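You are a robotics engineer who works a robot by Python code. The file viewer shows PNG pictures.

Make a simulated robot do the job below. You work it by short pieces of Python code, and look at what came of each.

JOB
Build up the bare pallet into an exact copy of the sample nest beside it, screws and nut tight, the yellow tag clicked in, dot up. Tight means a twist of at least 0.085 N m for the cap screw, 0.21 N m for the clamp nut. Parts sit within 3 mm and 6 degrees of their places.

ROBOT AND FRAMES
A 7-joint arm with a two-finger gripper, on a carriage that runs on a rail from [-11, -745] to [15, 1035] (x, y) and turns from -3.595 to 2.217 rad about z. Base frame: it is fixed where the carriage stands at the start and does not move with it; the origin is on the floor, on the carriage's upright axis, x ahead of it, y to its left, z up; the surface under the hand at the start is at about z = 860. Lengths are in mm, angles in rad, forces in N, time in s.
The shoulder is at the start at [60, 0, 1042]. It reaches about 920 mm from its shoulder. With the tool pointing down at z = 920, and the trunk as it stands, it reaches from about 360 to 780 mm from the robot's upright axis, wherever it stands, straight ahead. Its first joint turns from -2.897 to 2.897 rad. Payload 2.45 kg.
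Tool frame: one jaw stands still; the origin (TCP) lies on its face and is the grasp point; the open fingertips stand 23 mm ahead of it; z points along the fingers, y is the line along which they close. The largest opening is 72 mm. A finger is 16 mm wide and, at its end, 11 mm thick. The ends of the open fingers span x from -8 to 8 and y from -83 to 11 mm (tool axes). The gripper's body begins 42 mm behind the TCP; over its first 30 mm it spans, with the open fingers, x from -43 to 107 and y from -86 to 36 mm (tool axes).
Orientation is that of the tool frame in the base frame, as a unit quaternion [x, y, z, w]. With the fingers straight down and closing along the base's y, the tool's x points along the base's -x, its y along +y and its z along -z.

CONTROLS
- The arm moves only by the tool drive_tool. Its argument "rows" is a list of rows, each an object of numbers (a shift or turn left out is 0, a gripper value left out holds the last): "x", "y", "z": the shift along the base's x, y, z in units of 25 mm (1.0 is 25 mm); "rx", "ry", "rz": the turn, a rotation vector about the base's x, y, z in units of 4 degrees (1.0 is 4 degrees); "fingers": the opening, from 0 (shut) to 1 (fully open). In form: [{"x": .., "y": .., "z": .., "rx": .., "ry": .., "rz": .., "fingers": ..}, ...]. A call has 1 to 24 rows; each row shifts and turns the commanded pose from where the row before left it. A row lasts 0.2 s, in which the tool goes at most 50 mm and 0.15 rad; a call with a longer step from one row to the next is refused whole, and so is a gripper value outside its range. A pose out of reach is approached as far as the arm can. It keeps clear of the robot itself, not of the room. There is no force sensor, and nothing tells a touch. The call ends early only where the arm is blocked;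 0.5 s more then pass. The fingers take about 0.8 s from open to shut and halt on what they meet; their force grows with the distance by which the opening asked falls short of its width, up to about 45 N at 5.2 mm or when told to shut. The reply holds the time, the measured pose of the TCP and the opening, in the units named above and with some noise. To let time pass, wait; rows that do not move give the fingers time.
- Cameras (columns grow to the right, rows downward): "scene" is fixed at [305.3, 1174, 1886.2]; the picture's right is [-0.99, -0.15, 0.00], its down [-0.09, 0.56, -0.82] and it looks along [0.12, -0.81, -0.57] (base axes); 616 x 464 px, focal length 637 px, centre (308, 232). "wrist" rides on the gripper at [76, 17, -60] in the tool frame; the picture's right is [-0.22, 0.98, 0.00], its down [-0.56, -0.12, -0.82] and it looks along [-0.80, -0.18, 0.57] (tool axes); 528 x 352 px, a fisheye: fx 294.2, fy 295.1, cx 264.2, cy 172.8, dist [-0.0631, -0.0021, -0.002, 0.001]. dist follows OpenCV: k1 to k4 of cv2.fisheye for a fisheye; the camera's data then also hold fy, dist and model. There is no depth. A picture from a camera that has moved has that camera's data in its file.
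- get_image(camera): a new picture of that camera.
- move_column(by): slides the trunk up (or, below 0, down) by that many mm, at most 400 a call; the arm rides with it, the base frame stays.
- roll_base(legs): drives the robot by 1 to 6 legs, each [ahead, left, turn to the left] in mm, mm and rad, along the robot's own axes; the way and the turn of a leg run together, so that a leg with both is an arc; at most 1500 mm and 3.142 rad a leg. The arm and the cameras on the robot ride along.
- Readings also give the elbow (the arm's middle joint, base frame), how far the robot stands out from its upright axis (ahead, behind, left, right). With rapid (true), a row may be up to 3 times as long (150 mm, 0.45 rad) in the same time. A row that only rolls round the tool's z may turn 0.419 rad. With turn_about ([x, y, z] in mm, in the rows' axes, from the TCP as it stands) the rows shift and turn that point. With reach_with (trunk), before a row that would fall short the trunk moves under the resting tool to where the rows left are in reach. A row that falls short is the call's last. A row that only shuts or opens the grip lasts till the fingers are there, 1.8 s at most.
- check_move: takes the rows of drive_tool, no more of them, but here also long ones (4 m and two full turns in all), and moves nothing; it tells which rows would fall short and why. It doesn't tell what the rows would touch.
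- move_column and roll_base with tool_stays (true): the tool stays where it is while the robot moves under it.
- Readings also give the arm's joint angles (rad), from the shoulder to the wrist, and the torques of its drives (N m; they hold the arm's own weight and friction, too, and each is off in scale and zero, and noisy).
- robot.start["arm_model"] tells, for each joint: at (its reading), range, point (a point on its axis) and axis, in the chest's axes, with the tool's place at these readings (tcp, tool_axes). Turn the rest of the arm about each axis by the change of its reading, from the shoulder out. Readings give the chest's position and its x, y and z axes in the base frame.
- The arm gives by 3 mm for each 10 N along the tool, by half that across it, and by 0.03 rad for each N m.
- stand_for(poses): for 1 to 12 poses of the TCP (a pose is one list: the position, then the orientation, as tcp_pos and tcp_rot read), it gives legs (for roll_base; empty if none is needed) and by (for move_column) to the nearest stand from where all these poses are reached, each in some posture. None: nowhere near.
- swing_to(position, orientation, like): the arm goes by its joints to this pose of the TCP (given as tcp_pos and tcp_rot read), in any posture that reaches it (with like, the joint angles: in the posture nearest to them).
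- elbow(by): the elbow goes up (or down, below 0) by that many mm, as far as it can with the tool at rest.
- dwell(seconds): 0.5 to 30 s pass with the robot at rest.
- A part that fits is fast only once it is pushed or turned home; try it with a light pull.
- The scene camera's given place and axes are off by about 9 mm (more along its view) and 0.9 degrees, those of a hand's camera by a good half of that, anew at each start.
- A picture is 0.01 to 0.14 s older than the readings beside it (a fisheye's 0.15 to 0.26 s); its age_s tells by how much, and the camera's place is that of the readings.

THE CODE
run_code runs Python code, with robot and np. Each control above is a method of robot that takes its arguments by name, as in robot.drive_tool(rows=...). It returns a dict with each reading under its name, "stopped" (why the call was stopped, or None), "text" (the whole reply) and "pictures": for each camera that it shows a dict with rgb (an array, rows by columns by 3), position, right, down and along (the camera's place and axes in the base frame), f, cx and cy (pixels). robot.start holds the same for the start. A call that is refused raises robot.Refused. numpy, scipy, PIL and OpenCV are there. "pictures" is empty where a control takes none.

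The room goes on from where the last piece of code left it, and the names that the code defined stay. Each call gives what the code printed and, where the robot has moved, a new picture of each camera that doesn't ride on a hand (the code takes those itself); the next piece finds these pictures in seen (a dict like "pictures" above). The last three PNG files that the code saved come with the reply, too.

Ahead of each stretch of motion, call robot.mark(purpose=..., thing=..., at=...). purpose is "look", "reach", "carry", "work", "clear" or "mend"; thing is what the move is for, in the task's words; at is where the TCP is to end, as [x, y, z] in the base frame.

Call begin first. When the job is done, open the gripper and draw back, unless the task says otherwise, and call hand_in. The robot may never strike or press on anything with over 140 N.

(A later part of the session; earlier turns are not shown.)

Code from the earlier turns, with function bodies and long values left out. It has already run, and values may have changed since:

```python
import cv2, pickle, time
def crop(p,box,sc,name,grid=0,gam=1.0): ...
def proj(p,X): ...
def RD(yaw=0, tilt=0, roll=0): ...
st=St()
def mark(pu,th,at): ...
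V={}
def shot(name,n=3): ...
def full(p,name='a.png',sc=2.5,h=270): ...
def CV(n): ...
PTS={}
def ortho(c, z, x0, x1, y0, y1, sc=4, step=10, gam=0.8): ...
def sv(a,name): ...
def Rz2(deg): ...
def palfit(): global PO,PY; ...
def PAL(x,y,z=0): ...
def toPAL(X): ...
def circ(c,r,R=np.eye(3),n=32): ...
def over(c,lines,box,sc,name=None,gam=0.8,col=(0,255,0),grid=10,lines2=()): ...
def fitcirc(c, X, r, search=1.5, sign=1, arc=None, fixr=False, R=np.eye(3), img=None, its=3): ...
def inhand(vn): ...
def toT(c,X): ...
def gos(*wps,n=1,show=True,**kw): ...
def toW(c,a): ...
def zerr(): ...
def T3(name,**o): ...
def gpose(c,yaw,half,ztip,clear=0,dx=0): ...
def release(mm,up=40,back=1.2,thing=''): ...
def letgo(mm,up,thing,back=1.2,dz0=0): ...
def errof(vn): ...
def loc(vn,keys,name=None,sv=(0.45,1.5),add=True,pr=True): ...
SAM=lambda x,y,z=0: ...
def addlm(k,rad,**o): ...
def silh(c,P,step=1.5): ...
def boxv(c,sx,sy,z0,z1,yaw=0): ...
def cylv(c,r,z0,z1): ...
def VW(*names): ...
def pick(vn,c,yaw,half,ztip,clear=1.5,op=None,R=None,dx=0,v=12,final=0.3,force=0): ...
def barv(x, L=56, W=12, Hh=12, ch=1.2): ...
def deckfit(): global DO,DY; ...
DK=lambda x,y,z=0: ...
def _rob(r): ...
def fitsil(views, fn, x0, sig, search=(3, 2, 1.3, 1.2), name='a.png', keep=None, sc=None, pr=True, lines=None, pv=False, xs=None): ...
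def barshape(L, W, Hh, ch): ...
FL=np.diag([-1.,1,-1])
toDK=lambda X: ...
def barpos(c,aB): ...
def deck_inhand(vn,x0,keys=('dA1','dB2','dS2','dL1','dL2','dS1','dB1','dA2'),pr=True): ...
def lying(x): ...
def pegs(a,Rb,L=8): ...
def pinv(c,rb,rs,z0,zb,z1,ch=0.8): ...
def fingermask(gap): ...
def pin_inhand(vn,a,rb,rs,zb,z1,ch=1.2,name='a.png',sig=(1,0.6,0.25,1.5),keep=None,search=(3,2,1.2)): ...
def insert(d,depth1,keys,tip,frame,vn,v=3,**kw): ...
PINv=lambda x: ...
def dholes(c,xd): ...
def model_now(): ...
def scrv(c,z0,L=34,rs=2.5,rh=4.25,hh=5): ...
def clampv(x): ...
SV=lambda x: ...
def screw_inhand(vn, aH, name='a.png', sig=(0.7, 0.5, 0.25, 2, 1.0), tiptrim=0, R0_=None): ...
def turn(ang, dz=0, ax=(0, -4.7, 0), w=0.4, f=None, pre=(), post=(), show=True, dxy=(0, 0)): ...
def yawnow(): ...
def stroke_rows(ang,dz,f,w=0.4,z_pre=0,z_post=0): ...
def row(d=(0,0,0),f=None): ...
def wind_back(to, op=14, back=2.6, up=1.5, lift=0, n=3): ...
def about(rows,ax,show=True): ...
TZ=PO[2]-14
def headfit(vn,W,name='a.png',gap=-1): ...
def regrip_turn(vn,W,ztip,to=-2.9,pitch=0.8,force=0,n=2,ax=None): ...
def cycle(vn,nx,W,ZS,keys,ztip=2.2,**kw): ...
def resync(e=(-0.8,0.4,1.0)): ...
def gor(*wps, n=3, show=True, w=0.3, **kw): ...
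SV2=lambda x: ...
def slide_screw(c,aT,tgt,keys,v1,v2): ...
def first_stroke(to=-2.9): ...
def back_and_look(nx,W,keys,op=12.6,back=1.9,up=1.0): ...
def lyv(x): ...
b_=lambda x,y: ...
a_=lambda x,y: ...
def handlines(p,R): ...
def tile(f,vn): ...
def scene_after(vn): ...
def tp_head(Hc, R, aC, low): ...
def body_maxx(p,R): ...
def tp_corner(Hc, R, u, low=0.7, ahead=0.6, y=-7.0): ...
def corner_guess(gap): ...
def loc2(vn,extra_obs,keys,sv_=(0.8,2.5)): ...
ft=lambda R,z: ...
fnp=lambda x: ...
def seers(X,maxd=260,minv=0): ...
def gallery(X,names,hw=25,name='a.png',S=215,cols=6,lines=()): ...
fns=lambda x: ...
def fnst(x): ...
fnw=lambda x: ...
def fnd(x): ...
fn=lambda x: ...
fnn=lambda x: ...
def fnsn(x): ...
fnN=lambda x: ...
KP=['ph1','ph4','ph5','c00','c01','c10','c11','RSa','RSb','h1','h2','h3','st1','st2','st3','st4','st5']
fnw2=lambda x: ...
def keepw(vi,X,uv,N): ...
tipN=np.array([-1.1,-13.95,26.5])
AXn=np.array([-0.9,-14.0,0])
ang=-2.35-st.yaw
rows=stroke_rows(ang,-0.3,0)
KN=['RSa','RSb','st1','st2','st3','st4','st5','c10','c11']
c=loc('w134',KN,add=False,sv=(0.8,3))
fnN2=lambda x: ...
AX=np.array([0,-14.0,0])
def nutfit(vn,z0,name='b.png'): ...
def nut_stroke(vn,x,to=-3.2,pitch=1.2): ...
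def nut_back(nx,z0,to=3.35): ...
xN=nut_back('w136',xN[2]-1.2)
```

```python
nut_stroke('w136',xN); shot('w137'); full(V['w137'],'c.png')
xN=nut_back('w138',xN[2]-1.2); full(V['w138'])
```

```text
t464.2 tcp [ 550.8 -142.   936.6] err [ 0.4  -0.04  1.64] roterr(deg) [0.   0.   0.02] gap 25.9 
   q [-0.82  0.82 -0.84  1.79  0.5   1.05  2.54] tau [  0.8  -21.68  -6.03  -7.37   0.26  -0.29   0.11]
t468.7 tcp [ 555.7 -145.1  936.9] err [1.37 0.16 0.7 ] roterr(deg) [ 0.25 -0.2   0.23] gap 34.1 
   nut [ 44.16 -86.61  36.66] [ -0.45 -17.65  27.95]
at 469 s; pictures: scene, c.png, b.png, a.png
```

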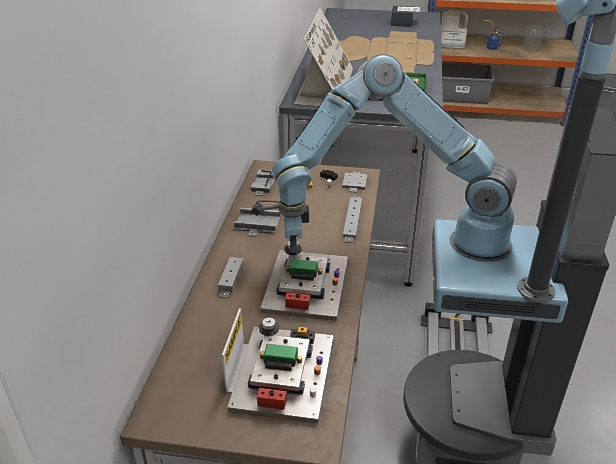

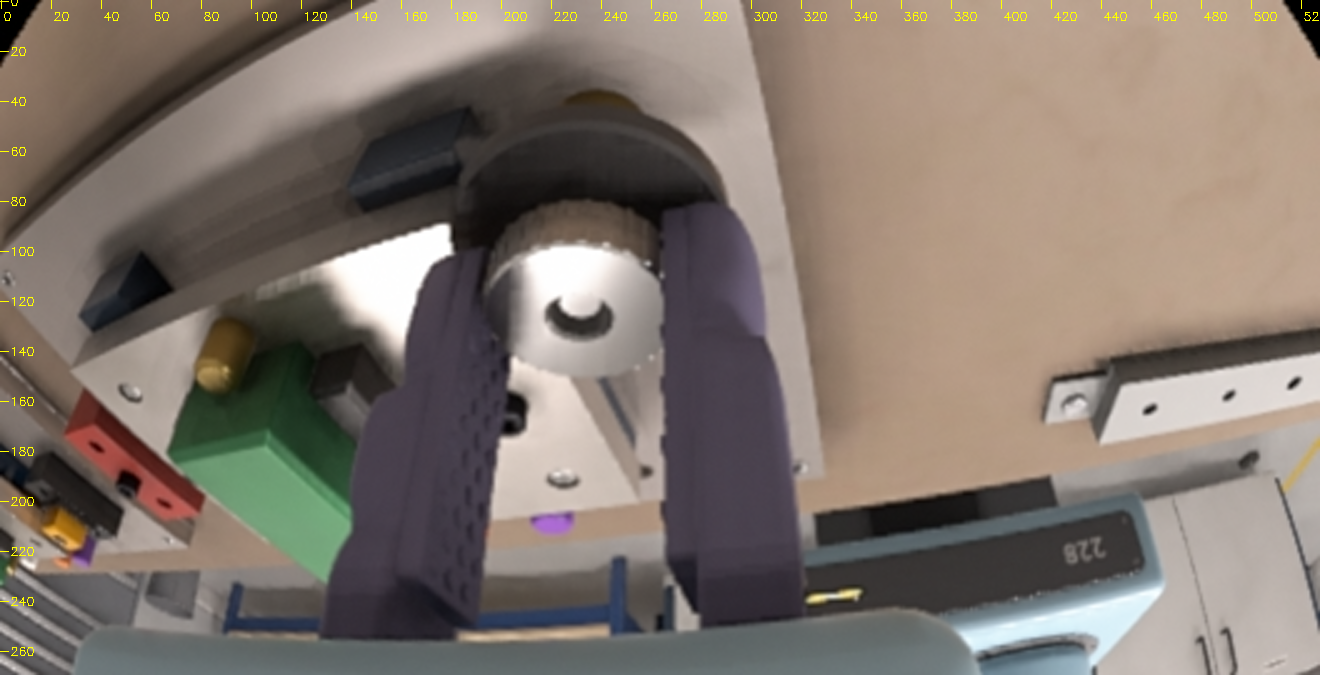

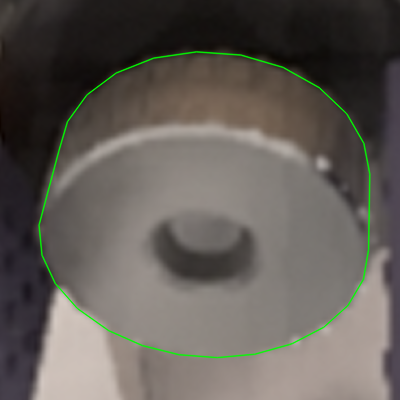

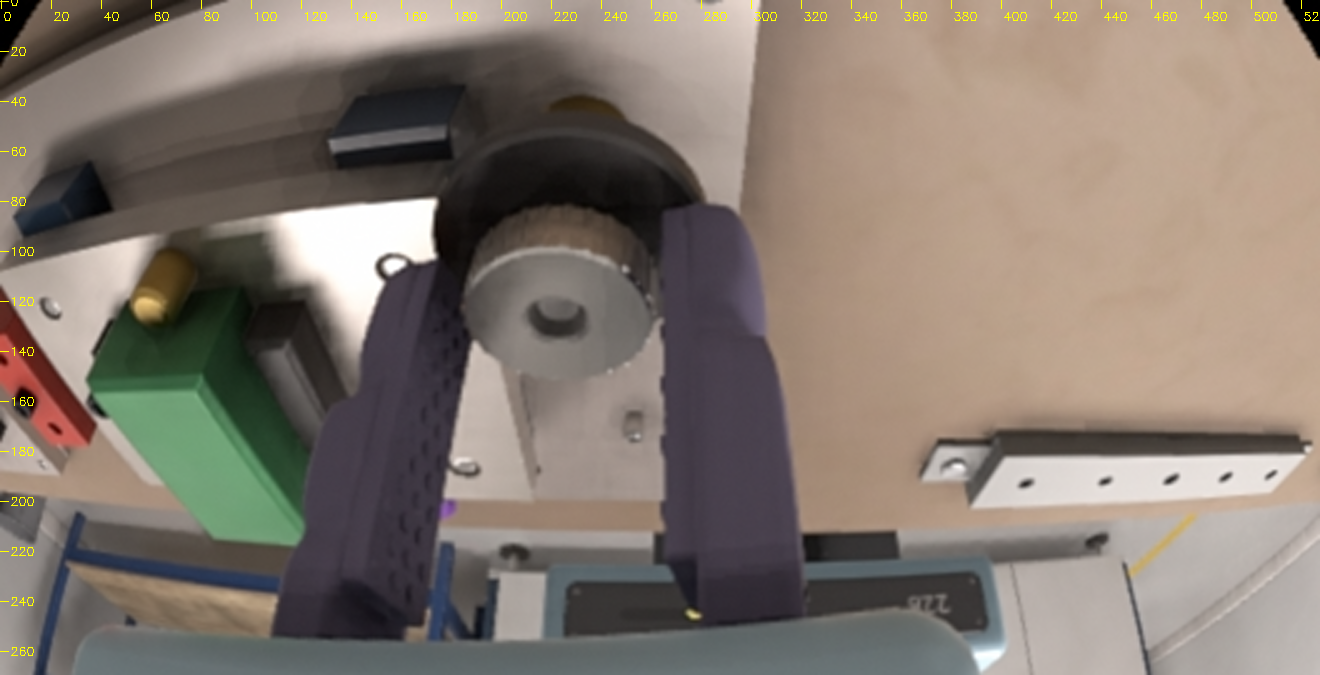

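```python
def creep(to,step=0.9,lim=0.36,pitch=1.1):
    while st.yaw>to+1e-3:
        a=max(-step,to-st.yaw)
        about(stroke_rows(a,a/2/np.pi*pitch,0),AX,show=False)
        e=np.degrees((st.mR*st.R.inv()).as_rotvec())
        print('yaw %.2f'%st.yaw,'tau',st.tau,'roterr',e,'err',st.mp-st.p,'gap',st.gap)
        if st.tau[6]>lim: return True
    return False
regrip_turn('w138',PAL(*xN),PO[2]+xN[2]+2.8,to=-1.0,pitch=1.1,force=0,n=0)
if st.tau[6]<0.36: tight=creep(-3.2,1.1)
shot('w139'); full(V['w139'])
```

```text
t472.5 tcp [ 564.6 -123.1  935.4] err [ 1.23 -2.74  0.85] roterr(deg) [-0.16 -0.05  0.32] gap 26.7 
   q [-0.45  0.69 -0.22  1.72 -0.02  0.87  0.9 ] tau [ -2.44 -20.49   1.72  -6.44   0.81   0.77   0.1 ]
yaw -2.10 tau [ -1.46 -21.96  -1.57  -7.93   0.87   0.36   0.17] roterr [-0.1  -0.06  0.07] err [-0.47 -2.1   1.64] gap 26.7
yaw -3.20 tau [ -0.24 -19.79  -4.65  -6.33   0.89   0.42   0.37] roterr [-0.01 -0.34  0.71] err [ 0.13 -0.69  1.13] gap 26.7
at 475 s; pictures: scene, a.png
```

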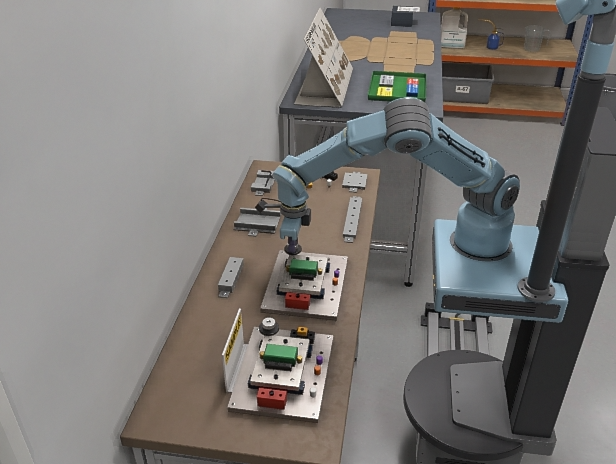

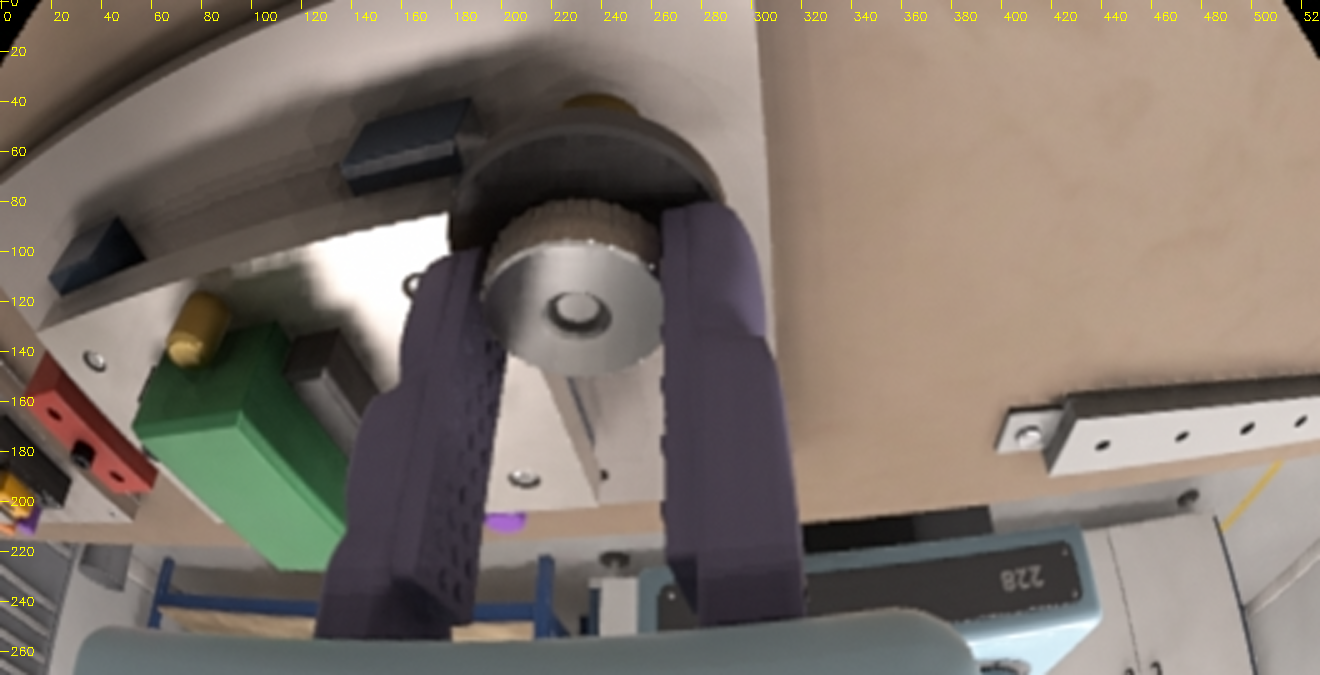

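```python
shot('w139'); print(st.q, st.tau)
about(stroke_rows(-0.35,0,0,w=0.2)+[row(f=0)]*2,AX); print(st.q,st.tau)
shot('w140'); 
sv(np.hstack([over(inhand(k),[],(185,70,275,160),7,grid=0) for k in('w139','w140')]),'a.png')
```

```text
[-0.82  0.82 -0.83  1.8   0.5   1.03  2.54] [ -0.24 -19.79  -4.65  -6.33   0.89   0.42   0.37]
t475.7 tcp [ 545.4 -141.1  935.8] err [-0.63 -0.32  1.63] roterr(deg) [ 0.15 -0.38  1.03] gap 26.1 
[-0.9   0.87 -0.96  1.82  0.59  1.1   2.77] [  0.39 -19.25  -5.94  -4.59   0.3    0.22   0.56]
at 476 s; pictures: scene, a.png
```

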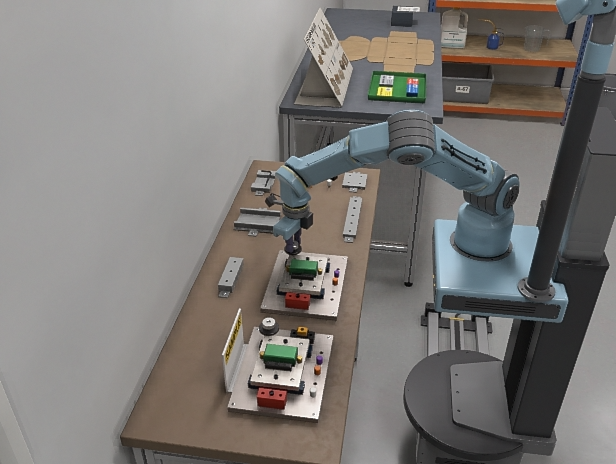

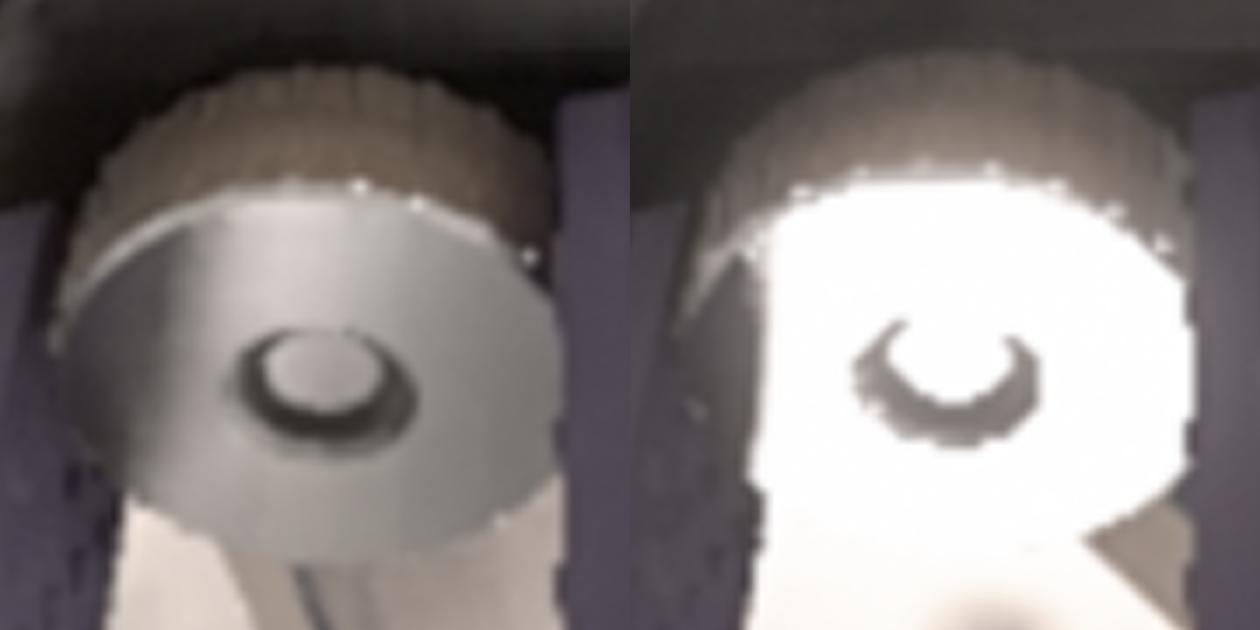

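```python
KP=['ph1','ph4','ph5','c00','c01','c10','c11','RSa','RSb','h1','h2','h3','st1','st2','st3','st4','st5']
c=loc('w140',KP,add=False,sv=(0.8,3)); print(nutfit('w140',35.2,name=None)); full(V['w140'],'c.png')
Xh=np.array([510,-591,TZ+10]); s=seers(Xh,260); print(s)
gallery(Xh,[k for _,k in s][:12],42,'a.png',S=325,cols=4)
Xh2=SAM(-30,-95,14); s2=seers(Xh2,300); print(s2)
gallery(Xh2,[k for _,k in s2][:16],42,'b.png',S=325,cols=4)
```

```text
w140 dv [ 1.47 -0.85 -0.26  1.59 -1.29  7.97] sd [0.3  0.49 0.28] c00:0.5 c11:0.6 RSa:0.2 RSb:0.4 st5:0.2 | true-cmd [ 0.48 -1.93  1.01] [ 0.26 -0.51  1.51]
[ 44.15 -86.    35.19]
[(138, 'w21'), (157, 'w20'), (237, 'w15')]
[(131, 'w63'), (134, 'w62'), (144, 'w68'), (151, 'w69'), (196, 'w72'), (197, 'w71'), (197, 'w73'), (197, 'w74'), (197, 'w75'), (198, 'w70'), (208, 'w85'), (225, 'w80'), (225, 'w84'), (226, 'w81'), (227, 'w82'), (227, 'w83'), (230, 'w3'), (235, 'w79'), (236, 'w2'), (242, 'w78')]
at 476 s; pictures: c.png, a.png, b.png
```

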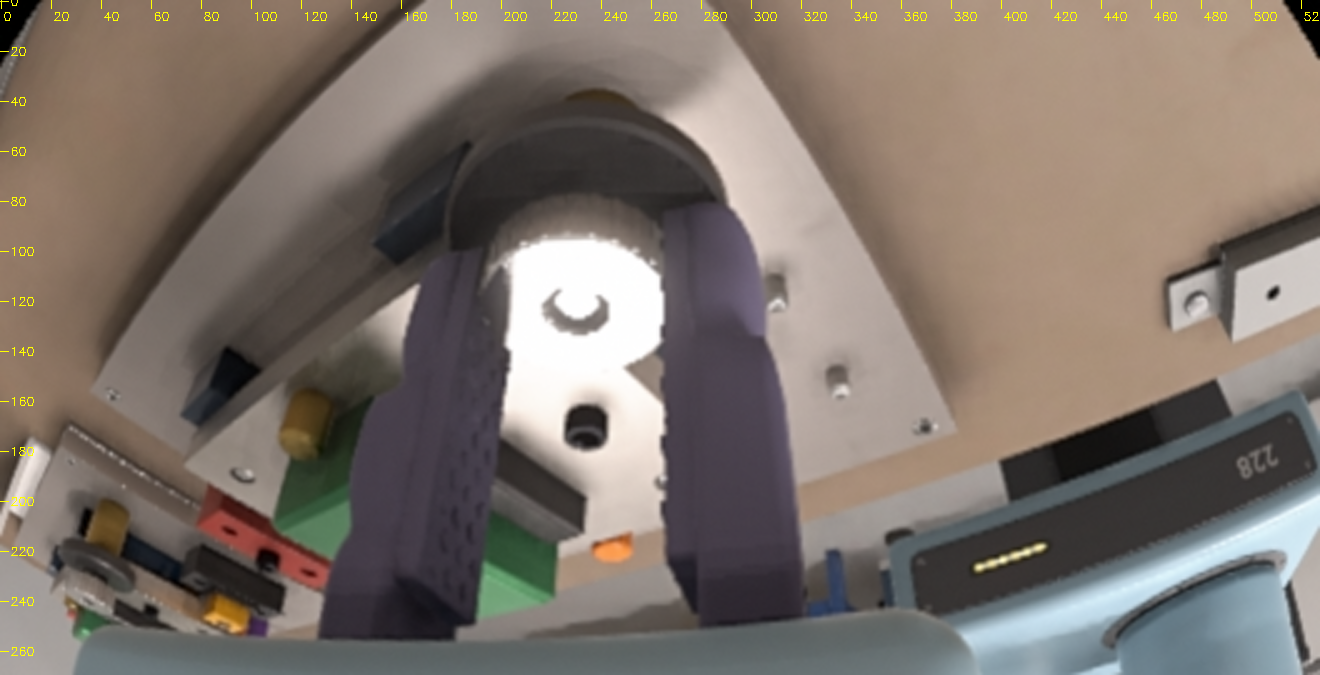

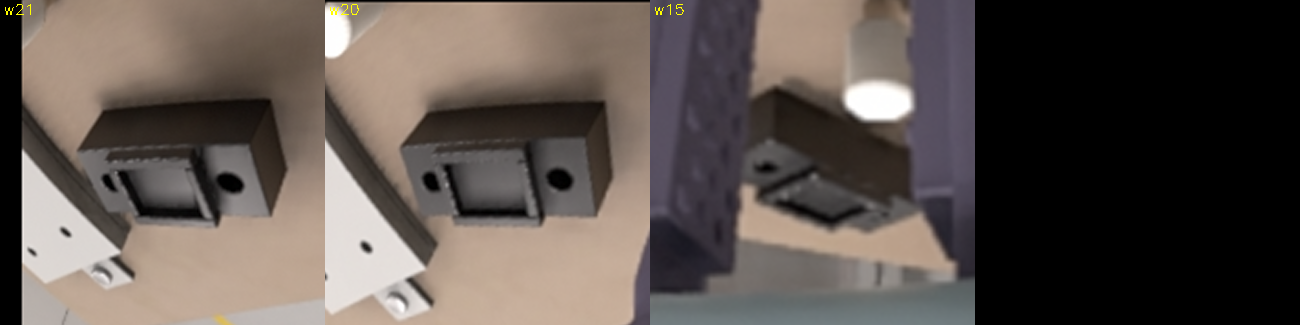

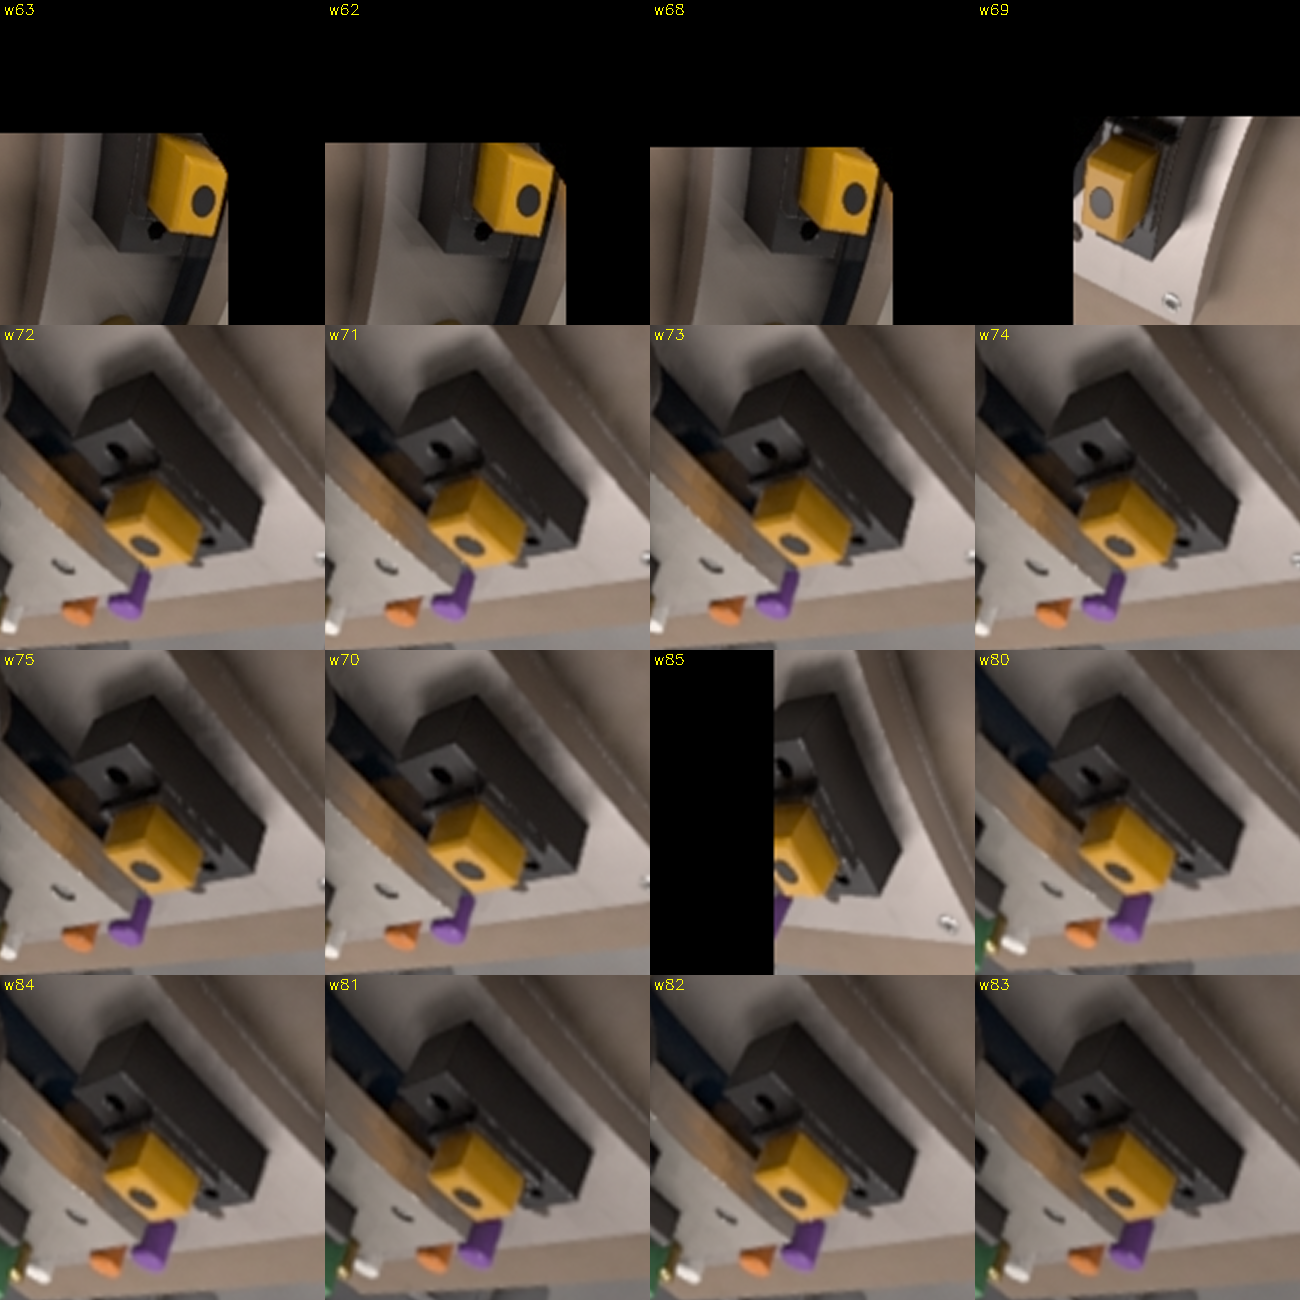

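```python
fnh=lambda x:[boxv(x[:2],x[3],x[4],TZ,TZ+x[5],x[2]),boxv(x[:2],x[6],x[7],TZ+x[5],TZ+x[8],x[2])]
xh=fitsil(VW('w21','w20','w15','w133'),fnh,[510,-591,-25,56,22,16,24,20,20],[3,3,5,3,2,2,1,1,1],search=(5,4,3,2,1.2),sc=325)
def fnsh(x):
    c_=SAM(x[0],x[1],0); return [boxv(c_,x[3],x[4],c_[2],c_[2]+x[5],x[2]),boxv(c_,x[6],x[7],c_[2]+x[5],c_[2]+x[8],x[2])]
xsh=fitsil(VW('w70','w80','w85','w3'),fnsh,[-30,-95,-0.85,xh[3],xh[4],xh[5],18,14,30.5],[1,1,1,2,2,2,2,2,1],search=(3,2,1.2),sc=325,name='b.png')
fnt=lambda x:[boxv(x[:2],x[3],x[4],TZ,TZ+x[5],x[2])]
s=seers(np.array([567.1,-525.7,TZ+8]),230); print(s)
xt=fitsil(VW(*[k for _,k in s][:6]),fnt,[567.1,-525.7,-58,18,14,14.5],[2,2,10,3,3,1],search=(4,3,2,1.2),name='c.png')
```

```text
fit [ 512.63 -592.64  -23.56   53.61   23.3    15.95   23.92   18.63   19.39] sd [0.11 0.07 0.17 0.15 0.16 0.14 0.89 0.76 0.34] rms 0.23
fit [-30.34 -94.25  -0.67  53.35  23.26  15.89  19.19  14.5   30.01] sd [0.13 0.19 0.31 0.22 0.36 0.19 0.65 0.82 0.26] rms 0.21
[(154, 'w123'), (161, 'w122'), (193, 'w16'), (210, 'w45'), (211, 'w15'), (225, 'w44')]
fit [ 567.42 -525.68  -71.57   19.21   16.04   13.52] sd [0.1  0.07 0.57 0.16 0.19 0.09] rms 0.27
at 476 s; pictures: a.png, b.png, c.png
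```

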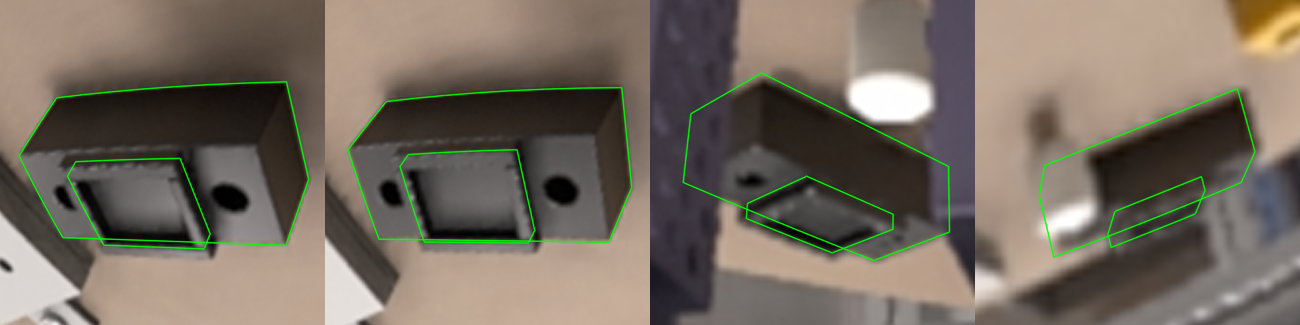

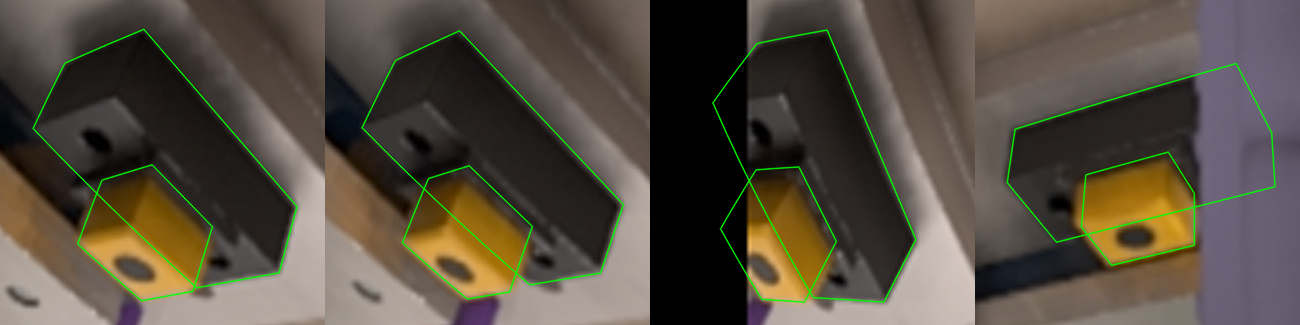

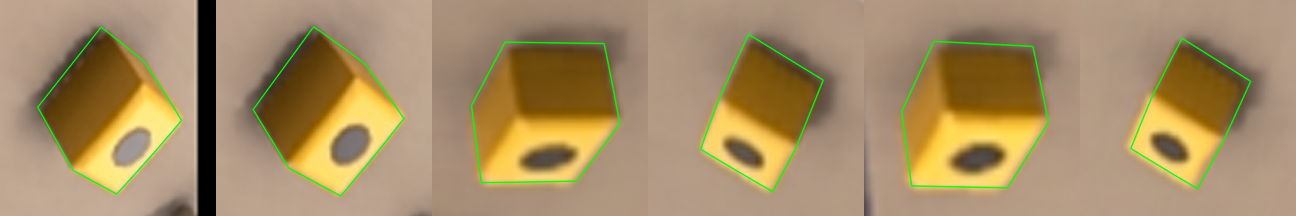

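```python
YH=-23.6-90
a=[ortho(CV(k),z,430,570,-650,-530,sc=3.6) for k,z in (('w20',TZ+16),('w20',TZ),('w21',TZ+20))]
def fpoly(c,yaw,half,op,clear):
    g=gpose(c,yaw,half,0,clear); Rr=Rz2(yaw)
    return [np.array([g+Rr@np.array([sx*8,y,0]) for sx,y in((-1,y0),(1,y0),(1,y1),(-1,y1))]) for y0,y1 in((0,12),(-op-12,-op))]
for im in a:
    for P in fpoly(xh[:2],YH,27,62,3): cv2.polylines(im,[np.int32(np.c_[(-530-P[:,1])*3.6,(570-P[:,0])*3.6])],True,(0,255,0),1)
sv(np.hstack(a),'a.png'); print([PTS[k] for k in('q1','q2','q3','q4')],PTS['hold_a'])
crop(V['w20'],tuple(int(v) for v in np.r_[proj(CV('w20'),np.r_[xh[:2],TZ+12])-[62,45],proj(CV('w20'),np.r_[xh[:2],TZ+12])+[62,45]].clip(0)),10,'b.png',0,0.6)
```

```text
[array([ 409.53, -549.55,  870.01]), array([ 408.83, -593.58,  870.  ]), array([ 444.85, -594.15,  870.05]), array([ 445.55, -550.24,  869.98])] [ 495.37 -582.82  876.21]
at 476 s; pictures: a.png, b.png
```

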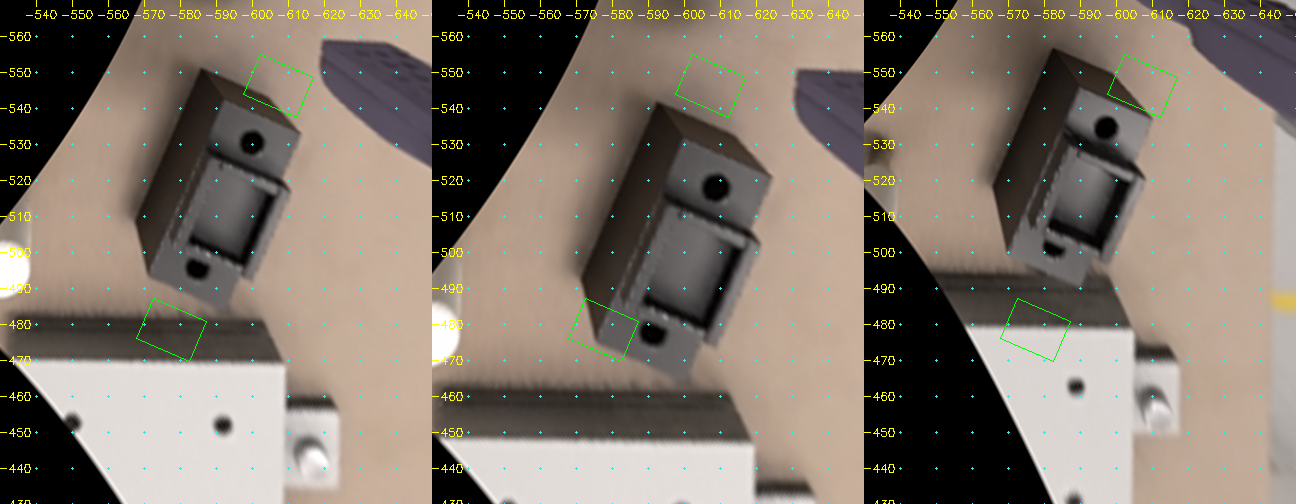

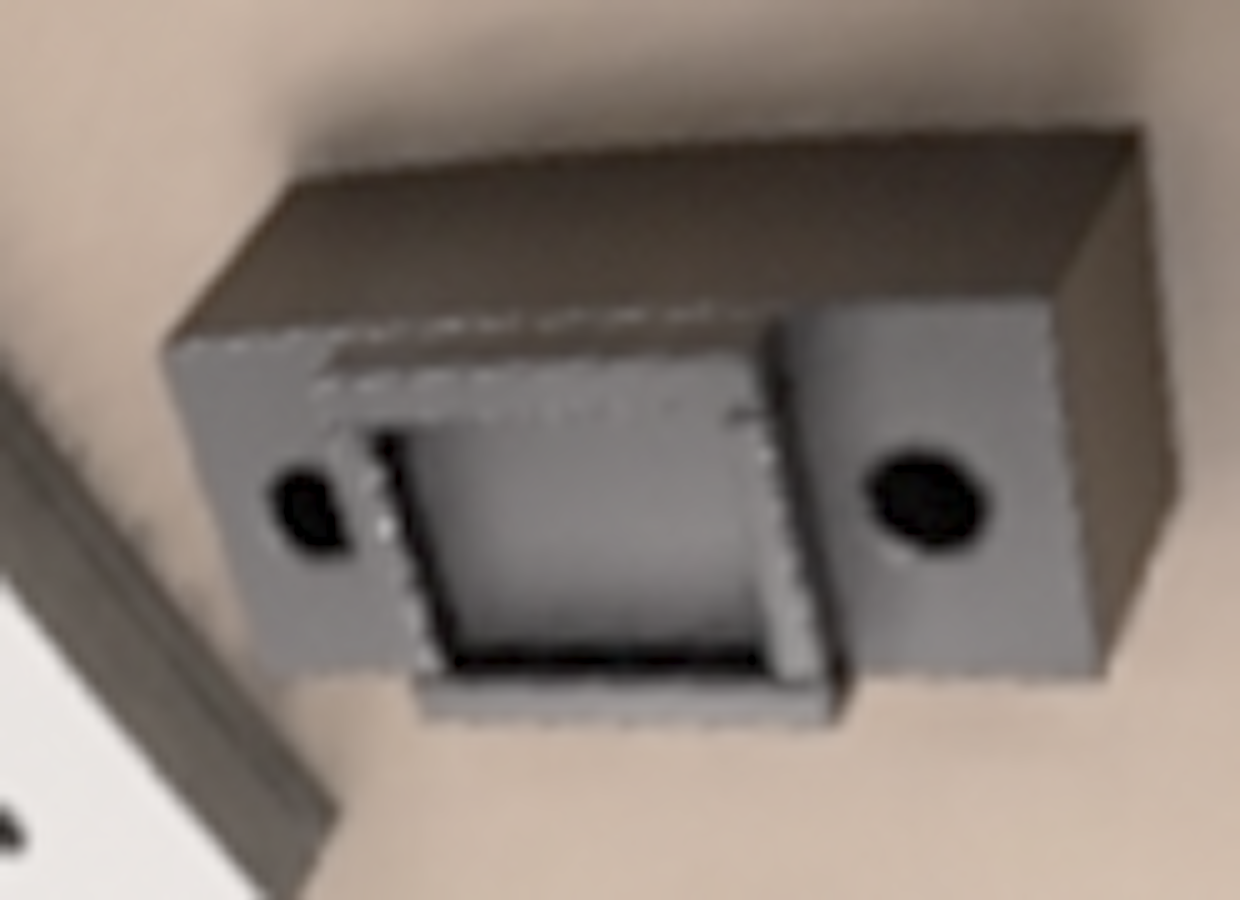

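```python
resync((0.3,0.3,1.2))
letgo(34,32,'clamp nut',back=2.5,dz0=0.5)
R=RD(YH); hov=gpose(xh[:2],YH,26.9,TZ+33,3.5)-[1.0,0,1.6]
mark('reach','tag holder',gpose(xh[:2],YH,26.9,TZ+5.7,0.3))
p0=st.p.copy()
gos((p0+[0,-40,0],RD(-196),38/72),([hov[0],hov[1]+50,945],RD(YH-6),62/72),(hov+[0,0,12],R,None,24),(hov,R,None,12),n=3,blend=0.6,w=0.14)
KW=['st1','st2','st3','st4','st5','tag','q1','q2','q3','q4']
shot('w141'); c=loc('w141',KW,'b.png',add=False); full(V['w141']); print(st.q)
```

```text
t477.5 tcp [ 545.2 -143.2  967.9] err [1.09 0.49 0.8 ] roterr(deg) [ 0.09 -0.14 -0.03] gap 34.3 
t481.2 tcp [ 540.4 -602.9  913.1] err [0.36 2.15 0.11] roterr(deg) [0.   0.   0.19] gap 62.1 
w141 dv [ 0.01  0.14  0.13  0.15  0.39 -0.41] sd [0.37 0.19 0.3 ] q1:0.2 q4:0.1 | true-cmd [1.11 1.35 0.5 ] [0.01 0.   0.03]
[ 0.3   0.87 -0.47  1.52  0.2   1.02  0.77]
at 481 s; pictures: scene, b.png, a.png
```

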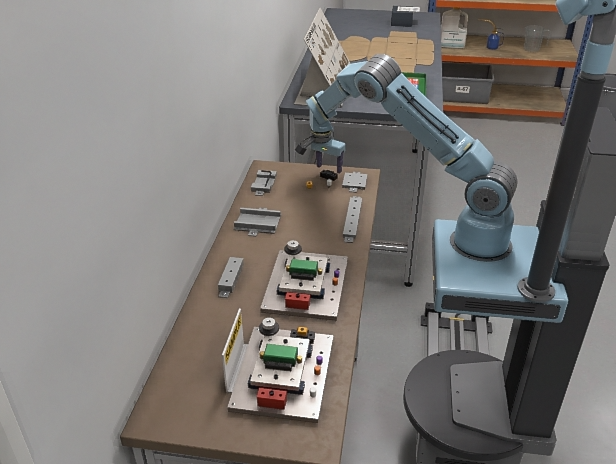

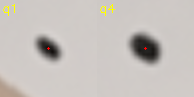

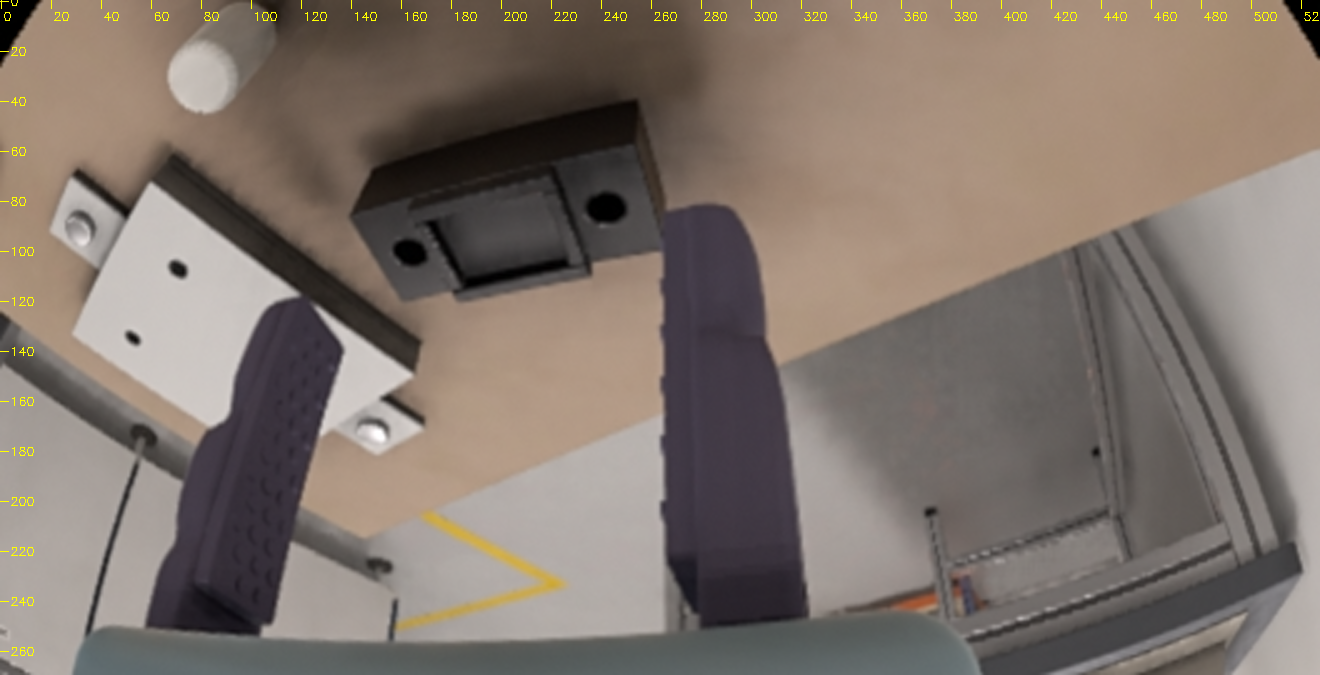

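```python
c=CV('w141')
xh1=fitsil(VW('w141'),fnh,[xh[0],xh[1],xh[2],53.7,23.6,16,24.5,21.5,20.5],[2,2,3,0.5,0.5,0.3,1,1,1],search=(3,2,1.2),sc=600)
u=Rz2(xh1[2])@[19,0,0]
HH=[fitcirc(c,np.r_[xh1[:2],TZ+16]+s*u,3.4,search=1.2) for s in(-1,1)]; print(HH)
dd=HH[1][0]-HH[0][0]; print((HH[0][0]+HH[1][0])/2,np.linalg.norm(dd),np.degrees(np.arctan2(dd[1],dd[0])))
def orthoR(c,cen,yaw,z,hx,hy,sc,gam=0.55,step=5):
    xs=(np.arange(int(2*hx*sc))+0.5)/sc-hx; ys=hy-(np.arange(int(2*hy*sc))+0.5)/sc
    X,Y=np.meshgrid(xs,ys); P=np.stack([X,Y,0*X],-1)@Rz2(yaw).T+[cen[0],cen[1],z]
    uv=proj(c,P).astype(np.float32); a=cv2.remap(c['rgb'].astype(np.float32),uv[...,0],uv[...,1],cv2.INTER_CUBIC)
    a=(np.clip(a/255,0,1)**gam*255).astype(np.uint8).copy()
    for x in np.arange(-(hx//step)*step,hx,step):
        cv2.putText(a,'%d'%x,(int((x+hx)*sc)-6,12),0,0.38,(255,255,0),1)
        for y in np.arange(-(hy//step)*step,hy,step): cv2.circle(a,(int((x+hx)*sc),int((hy-y)*sc)),1,(0,255,255),-1)
    for y in np.arange(-(hy//step)*step,hy,step): cv2.putText(a,'%d'%y,(2,int((hy-y)*sc)+4),0,0.38,(255,255,0),1)
    return a
sv(np.vstack([np.hstack([orthoR(CV(k),xh1,xh1[2],TZ+z,32,19,10) for k in('w141','w21')]) for z in(16,20,21)]),'b.png')
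```

```text
fit [ 512.77 -592.5   -23.52   53.61   23.38   15.82   24.8    21.48   20.78] sd [0.11 0.08 0.17 0.16 0.18 0.2  0.59 0.75 0.44] rms 0.12
[(array([ 495.39, -584.81,  874.59]), np.float64(3.349712052601614), 0.11057889214507731), (array([ 530.27, -599.9 ,  874.59]), np.float64(3.4239367992448058), 0.08901204565432991)]
[ 512.83 -592.35  874.59] 38.00200892934267 -23.38784281644903
at 481 s; pictures: a.png, b.png
```

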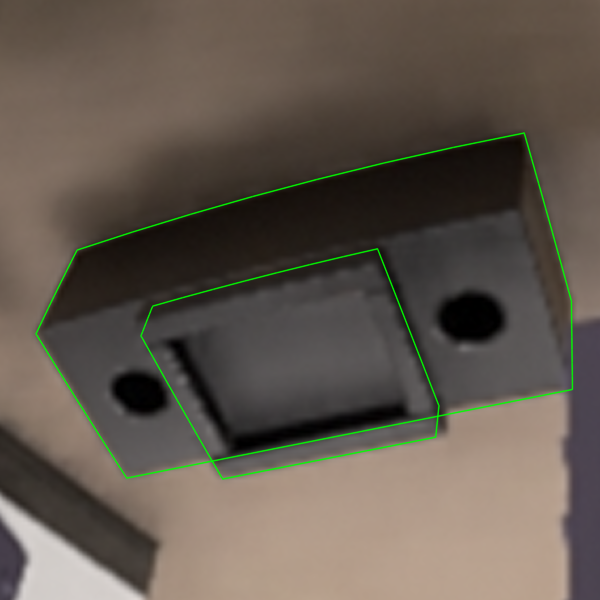

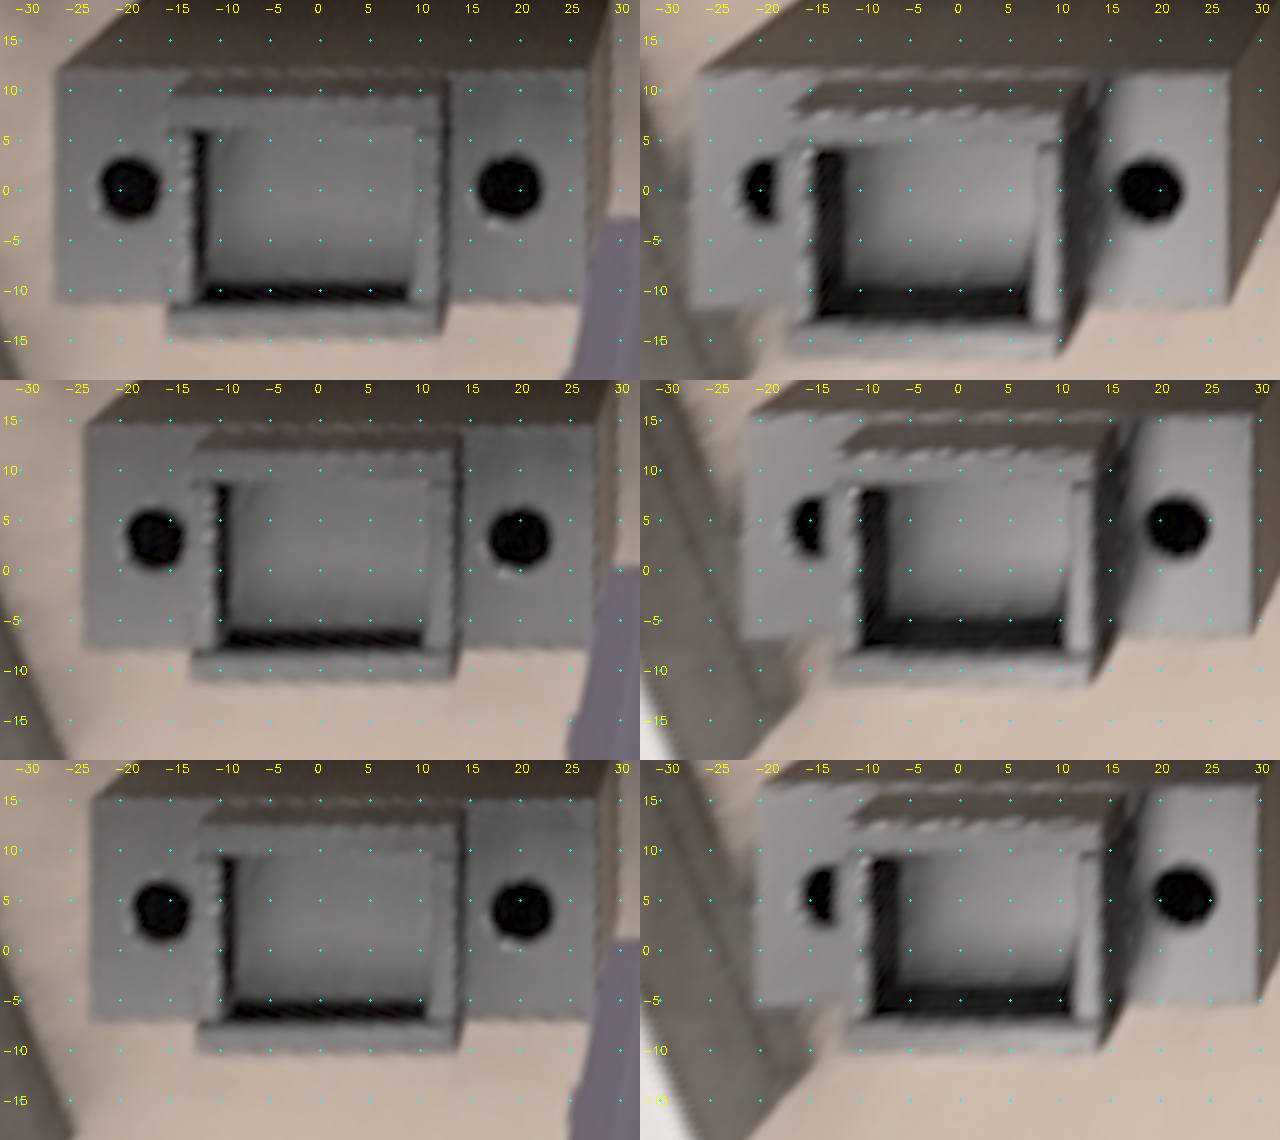

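```python
YH=-113.45
pick('w141',[512.8,-592.4],YH,26.85,TZ+3.5+1.7,clear=2.2,v=10)
shot('w142'); c=loc('w142',KW,add=False); a0=toT(c,np.r_[512.8,-592.4,TZ]); print('a0',a0,st.tau); full(V['w142'])
def holder_inhand(vn,a,name='b.png'):
    ci=inhand(vn); z=a[2]-16
    for it in range(3):
        H=[fitcirc(ci,[a[0],a[1]+s*19,z],3.4,search=1.5 if it==0 else 1.0)[0] for s in(-1,1)]
        L=np.linalg.norm(H[1]-H[0]); m=(H[0]+H[1])/2; a=np.r_[m[:2],z+16]
    print('holes',H,'L',L,'ang',np.degrees(np.arctan2(H[1][0]-H[0][0],H[1][1]-H[0][1])))
    f=lambda x:[boxv([0,0],23.5,53.65,0,15.9,x[3])@FL+x[:3],boxv([0,0],22.4,26.4,15.9,19.5,x[3])@FL+x[:3]]
    x=fitsil([(ci,V[vn]['gap'])],f,[a[0],a[1],a[2],0],[1,0.6,0.6,1],name=name,search=(2,1.2),sc=500)
    return H,x
HT,xx=holder_inhand('w142',np.array([a0[0],-st.gap/2-0.9,a0[2]]))
```

```text
t483.2 tcp [ 537.1 -603.2  885.2] err [-0.04  1.59 -1.09] roterr(deg) [ 0.06 -0.1   0.06] gap 53.3 
w142 dv [-0.14 -0.11  0.7   0.28  1.03 -0.07] sd [0.43 0.17 0.31] q1:0.2 q4:0.1 | true-cmd [0.87 0.74 0.07] [ 0.06 -0.05  0.1 ]
a0 [  0.66 -27.78  27.76] [  0.19 -23.85  -3.06  -6.49  -0.01   0.26  -0.03]
holes [array([  0.7 , -46.52,  11.76]), array([ 0.8 , -8.37, 11.76])] L 38.14439853400097 ang 0.14868300115394464
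fit [  0.87 -27.14  27.09  -0.07] sd [0.14 0.15 0.19 0.16] rms 0.23
at 483 s; pictures: scene, a.png, b.png
```

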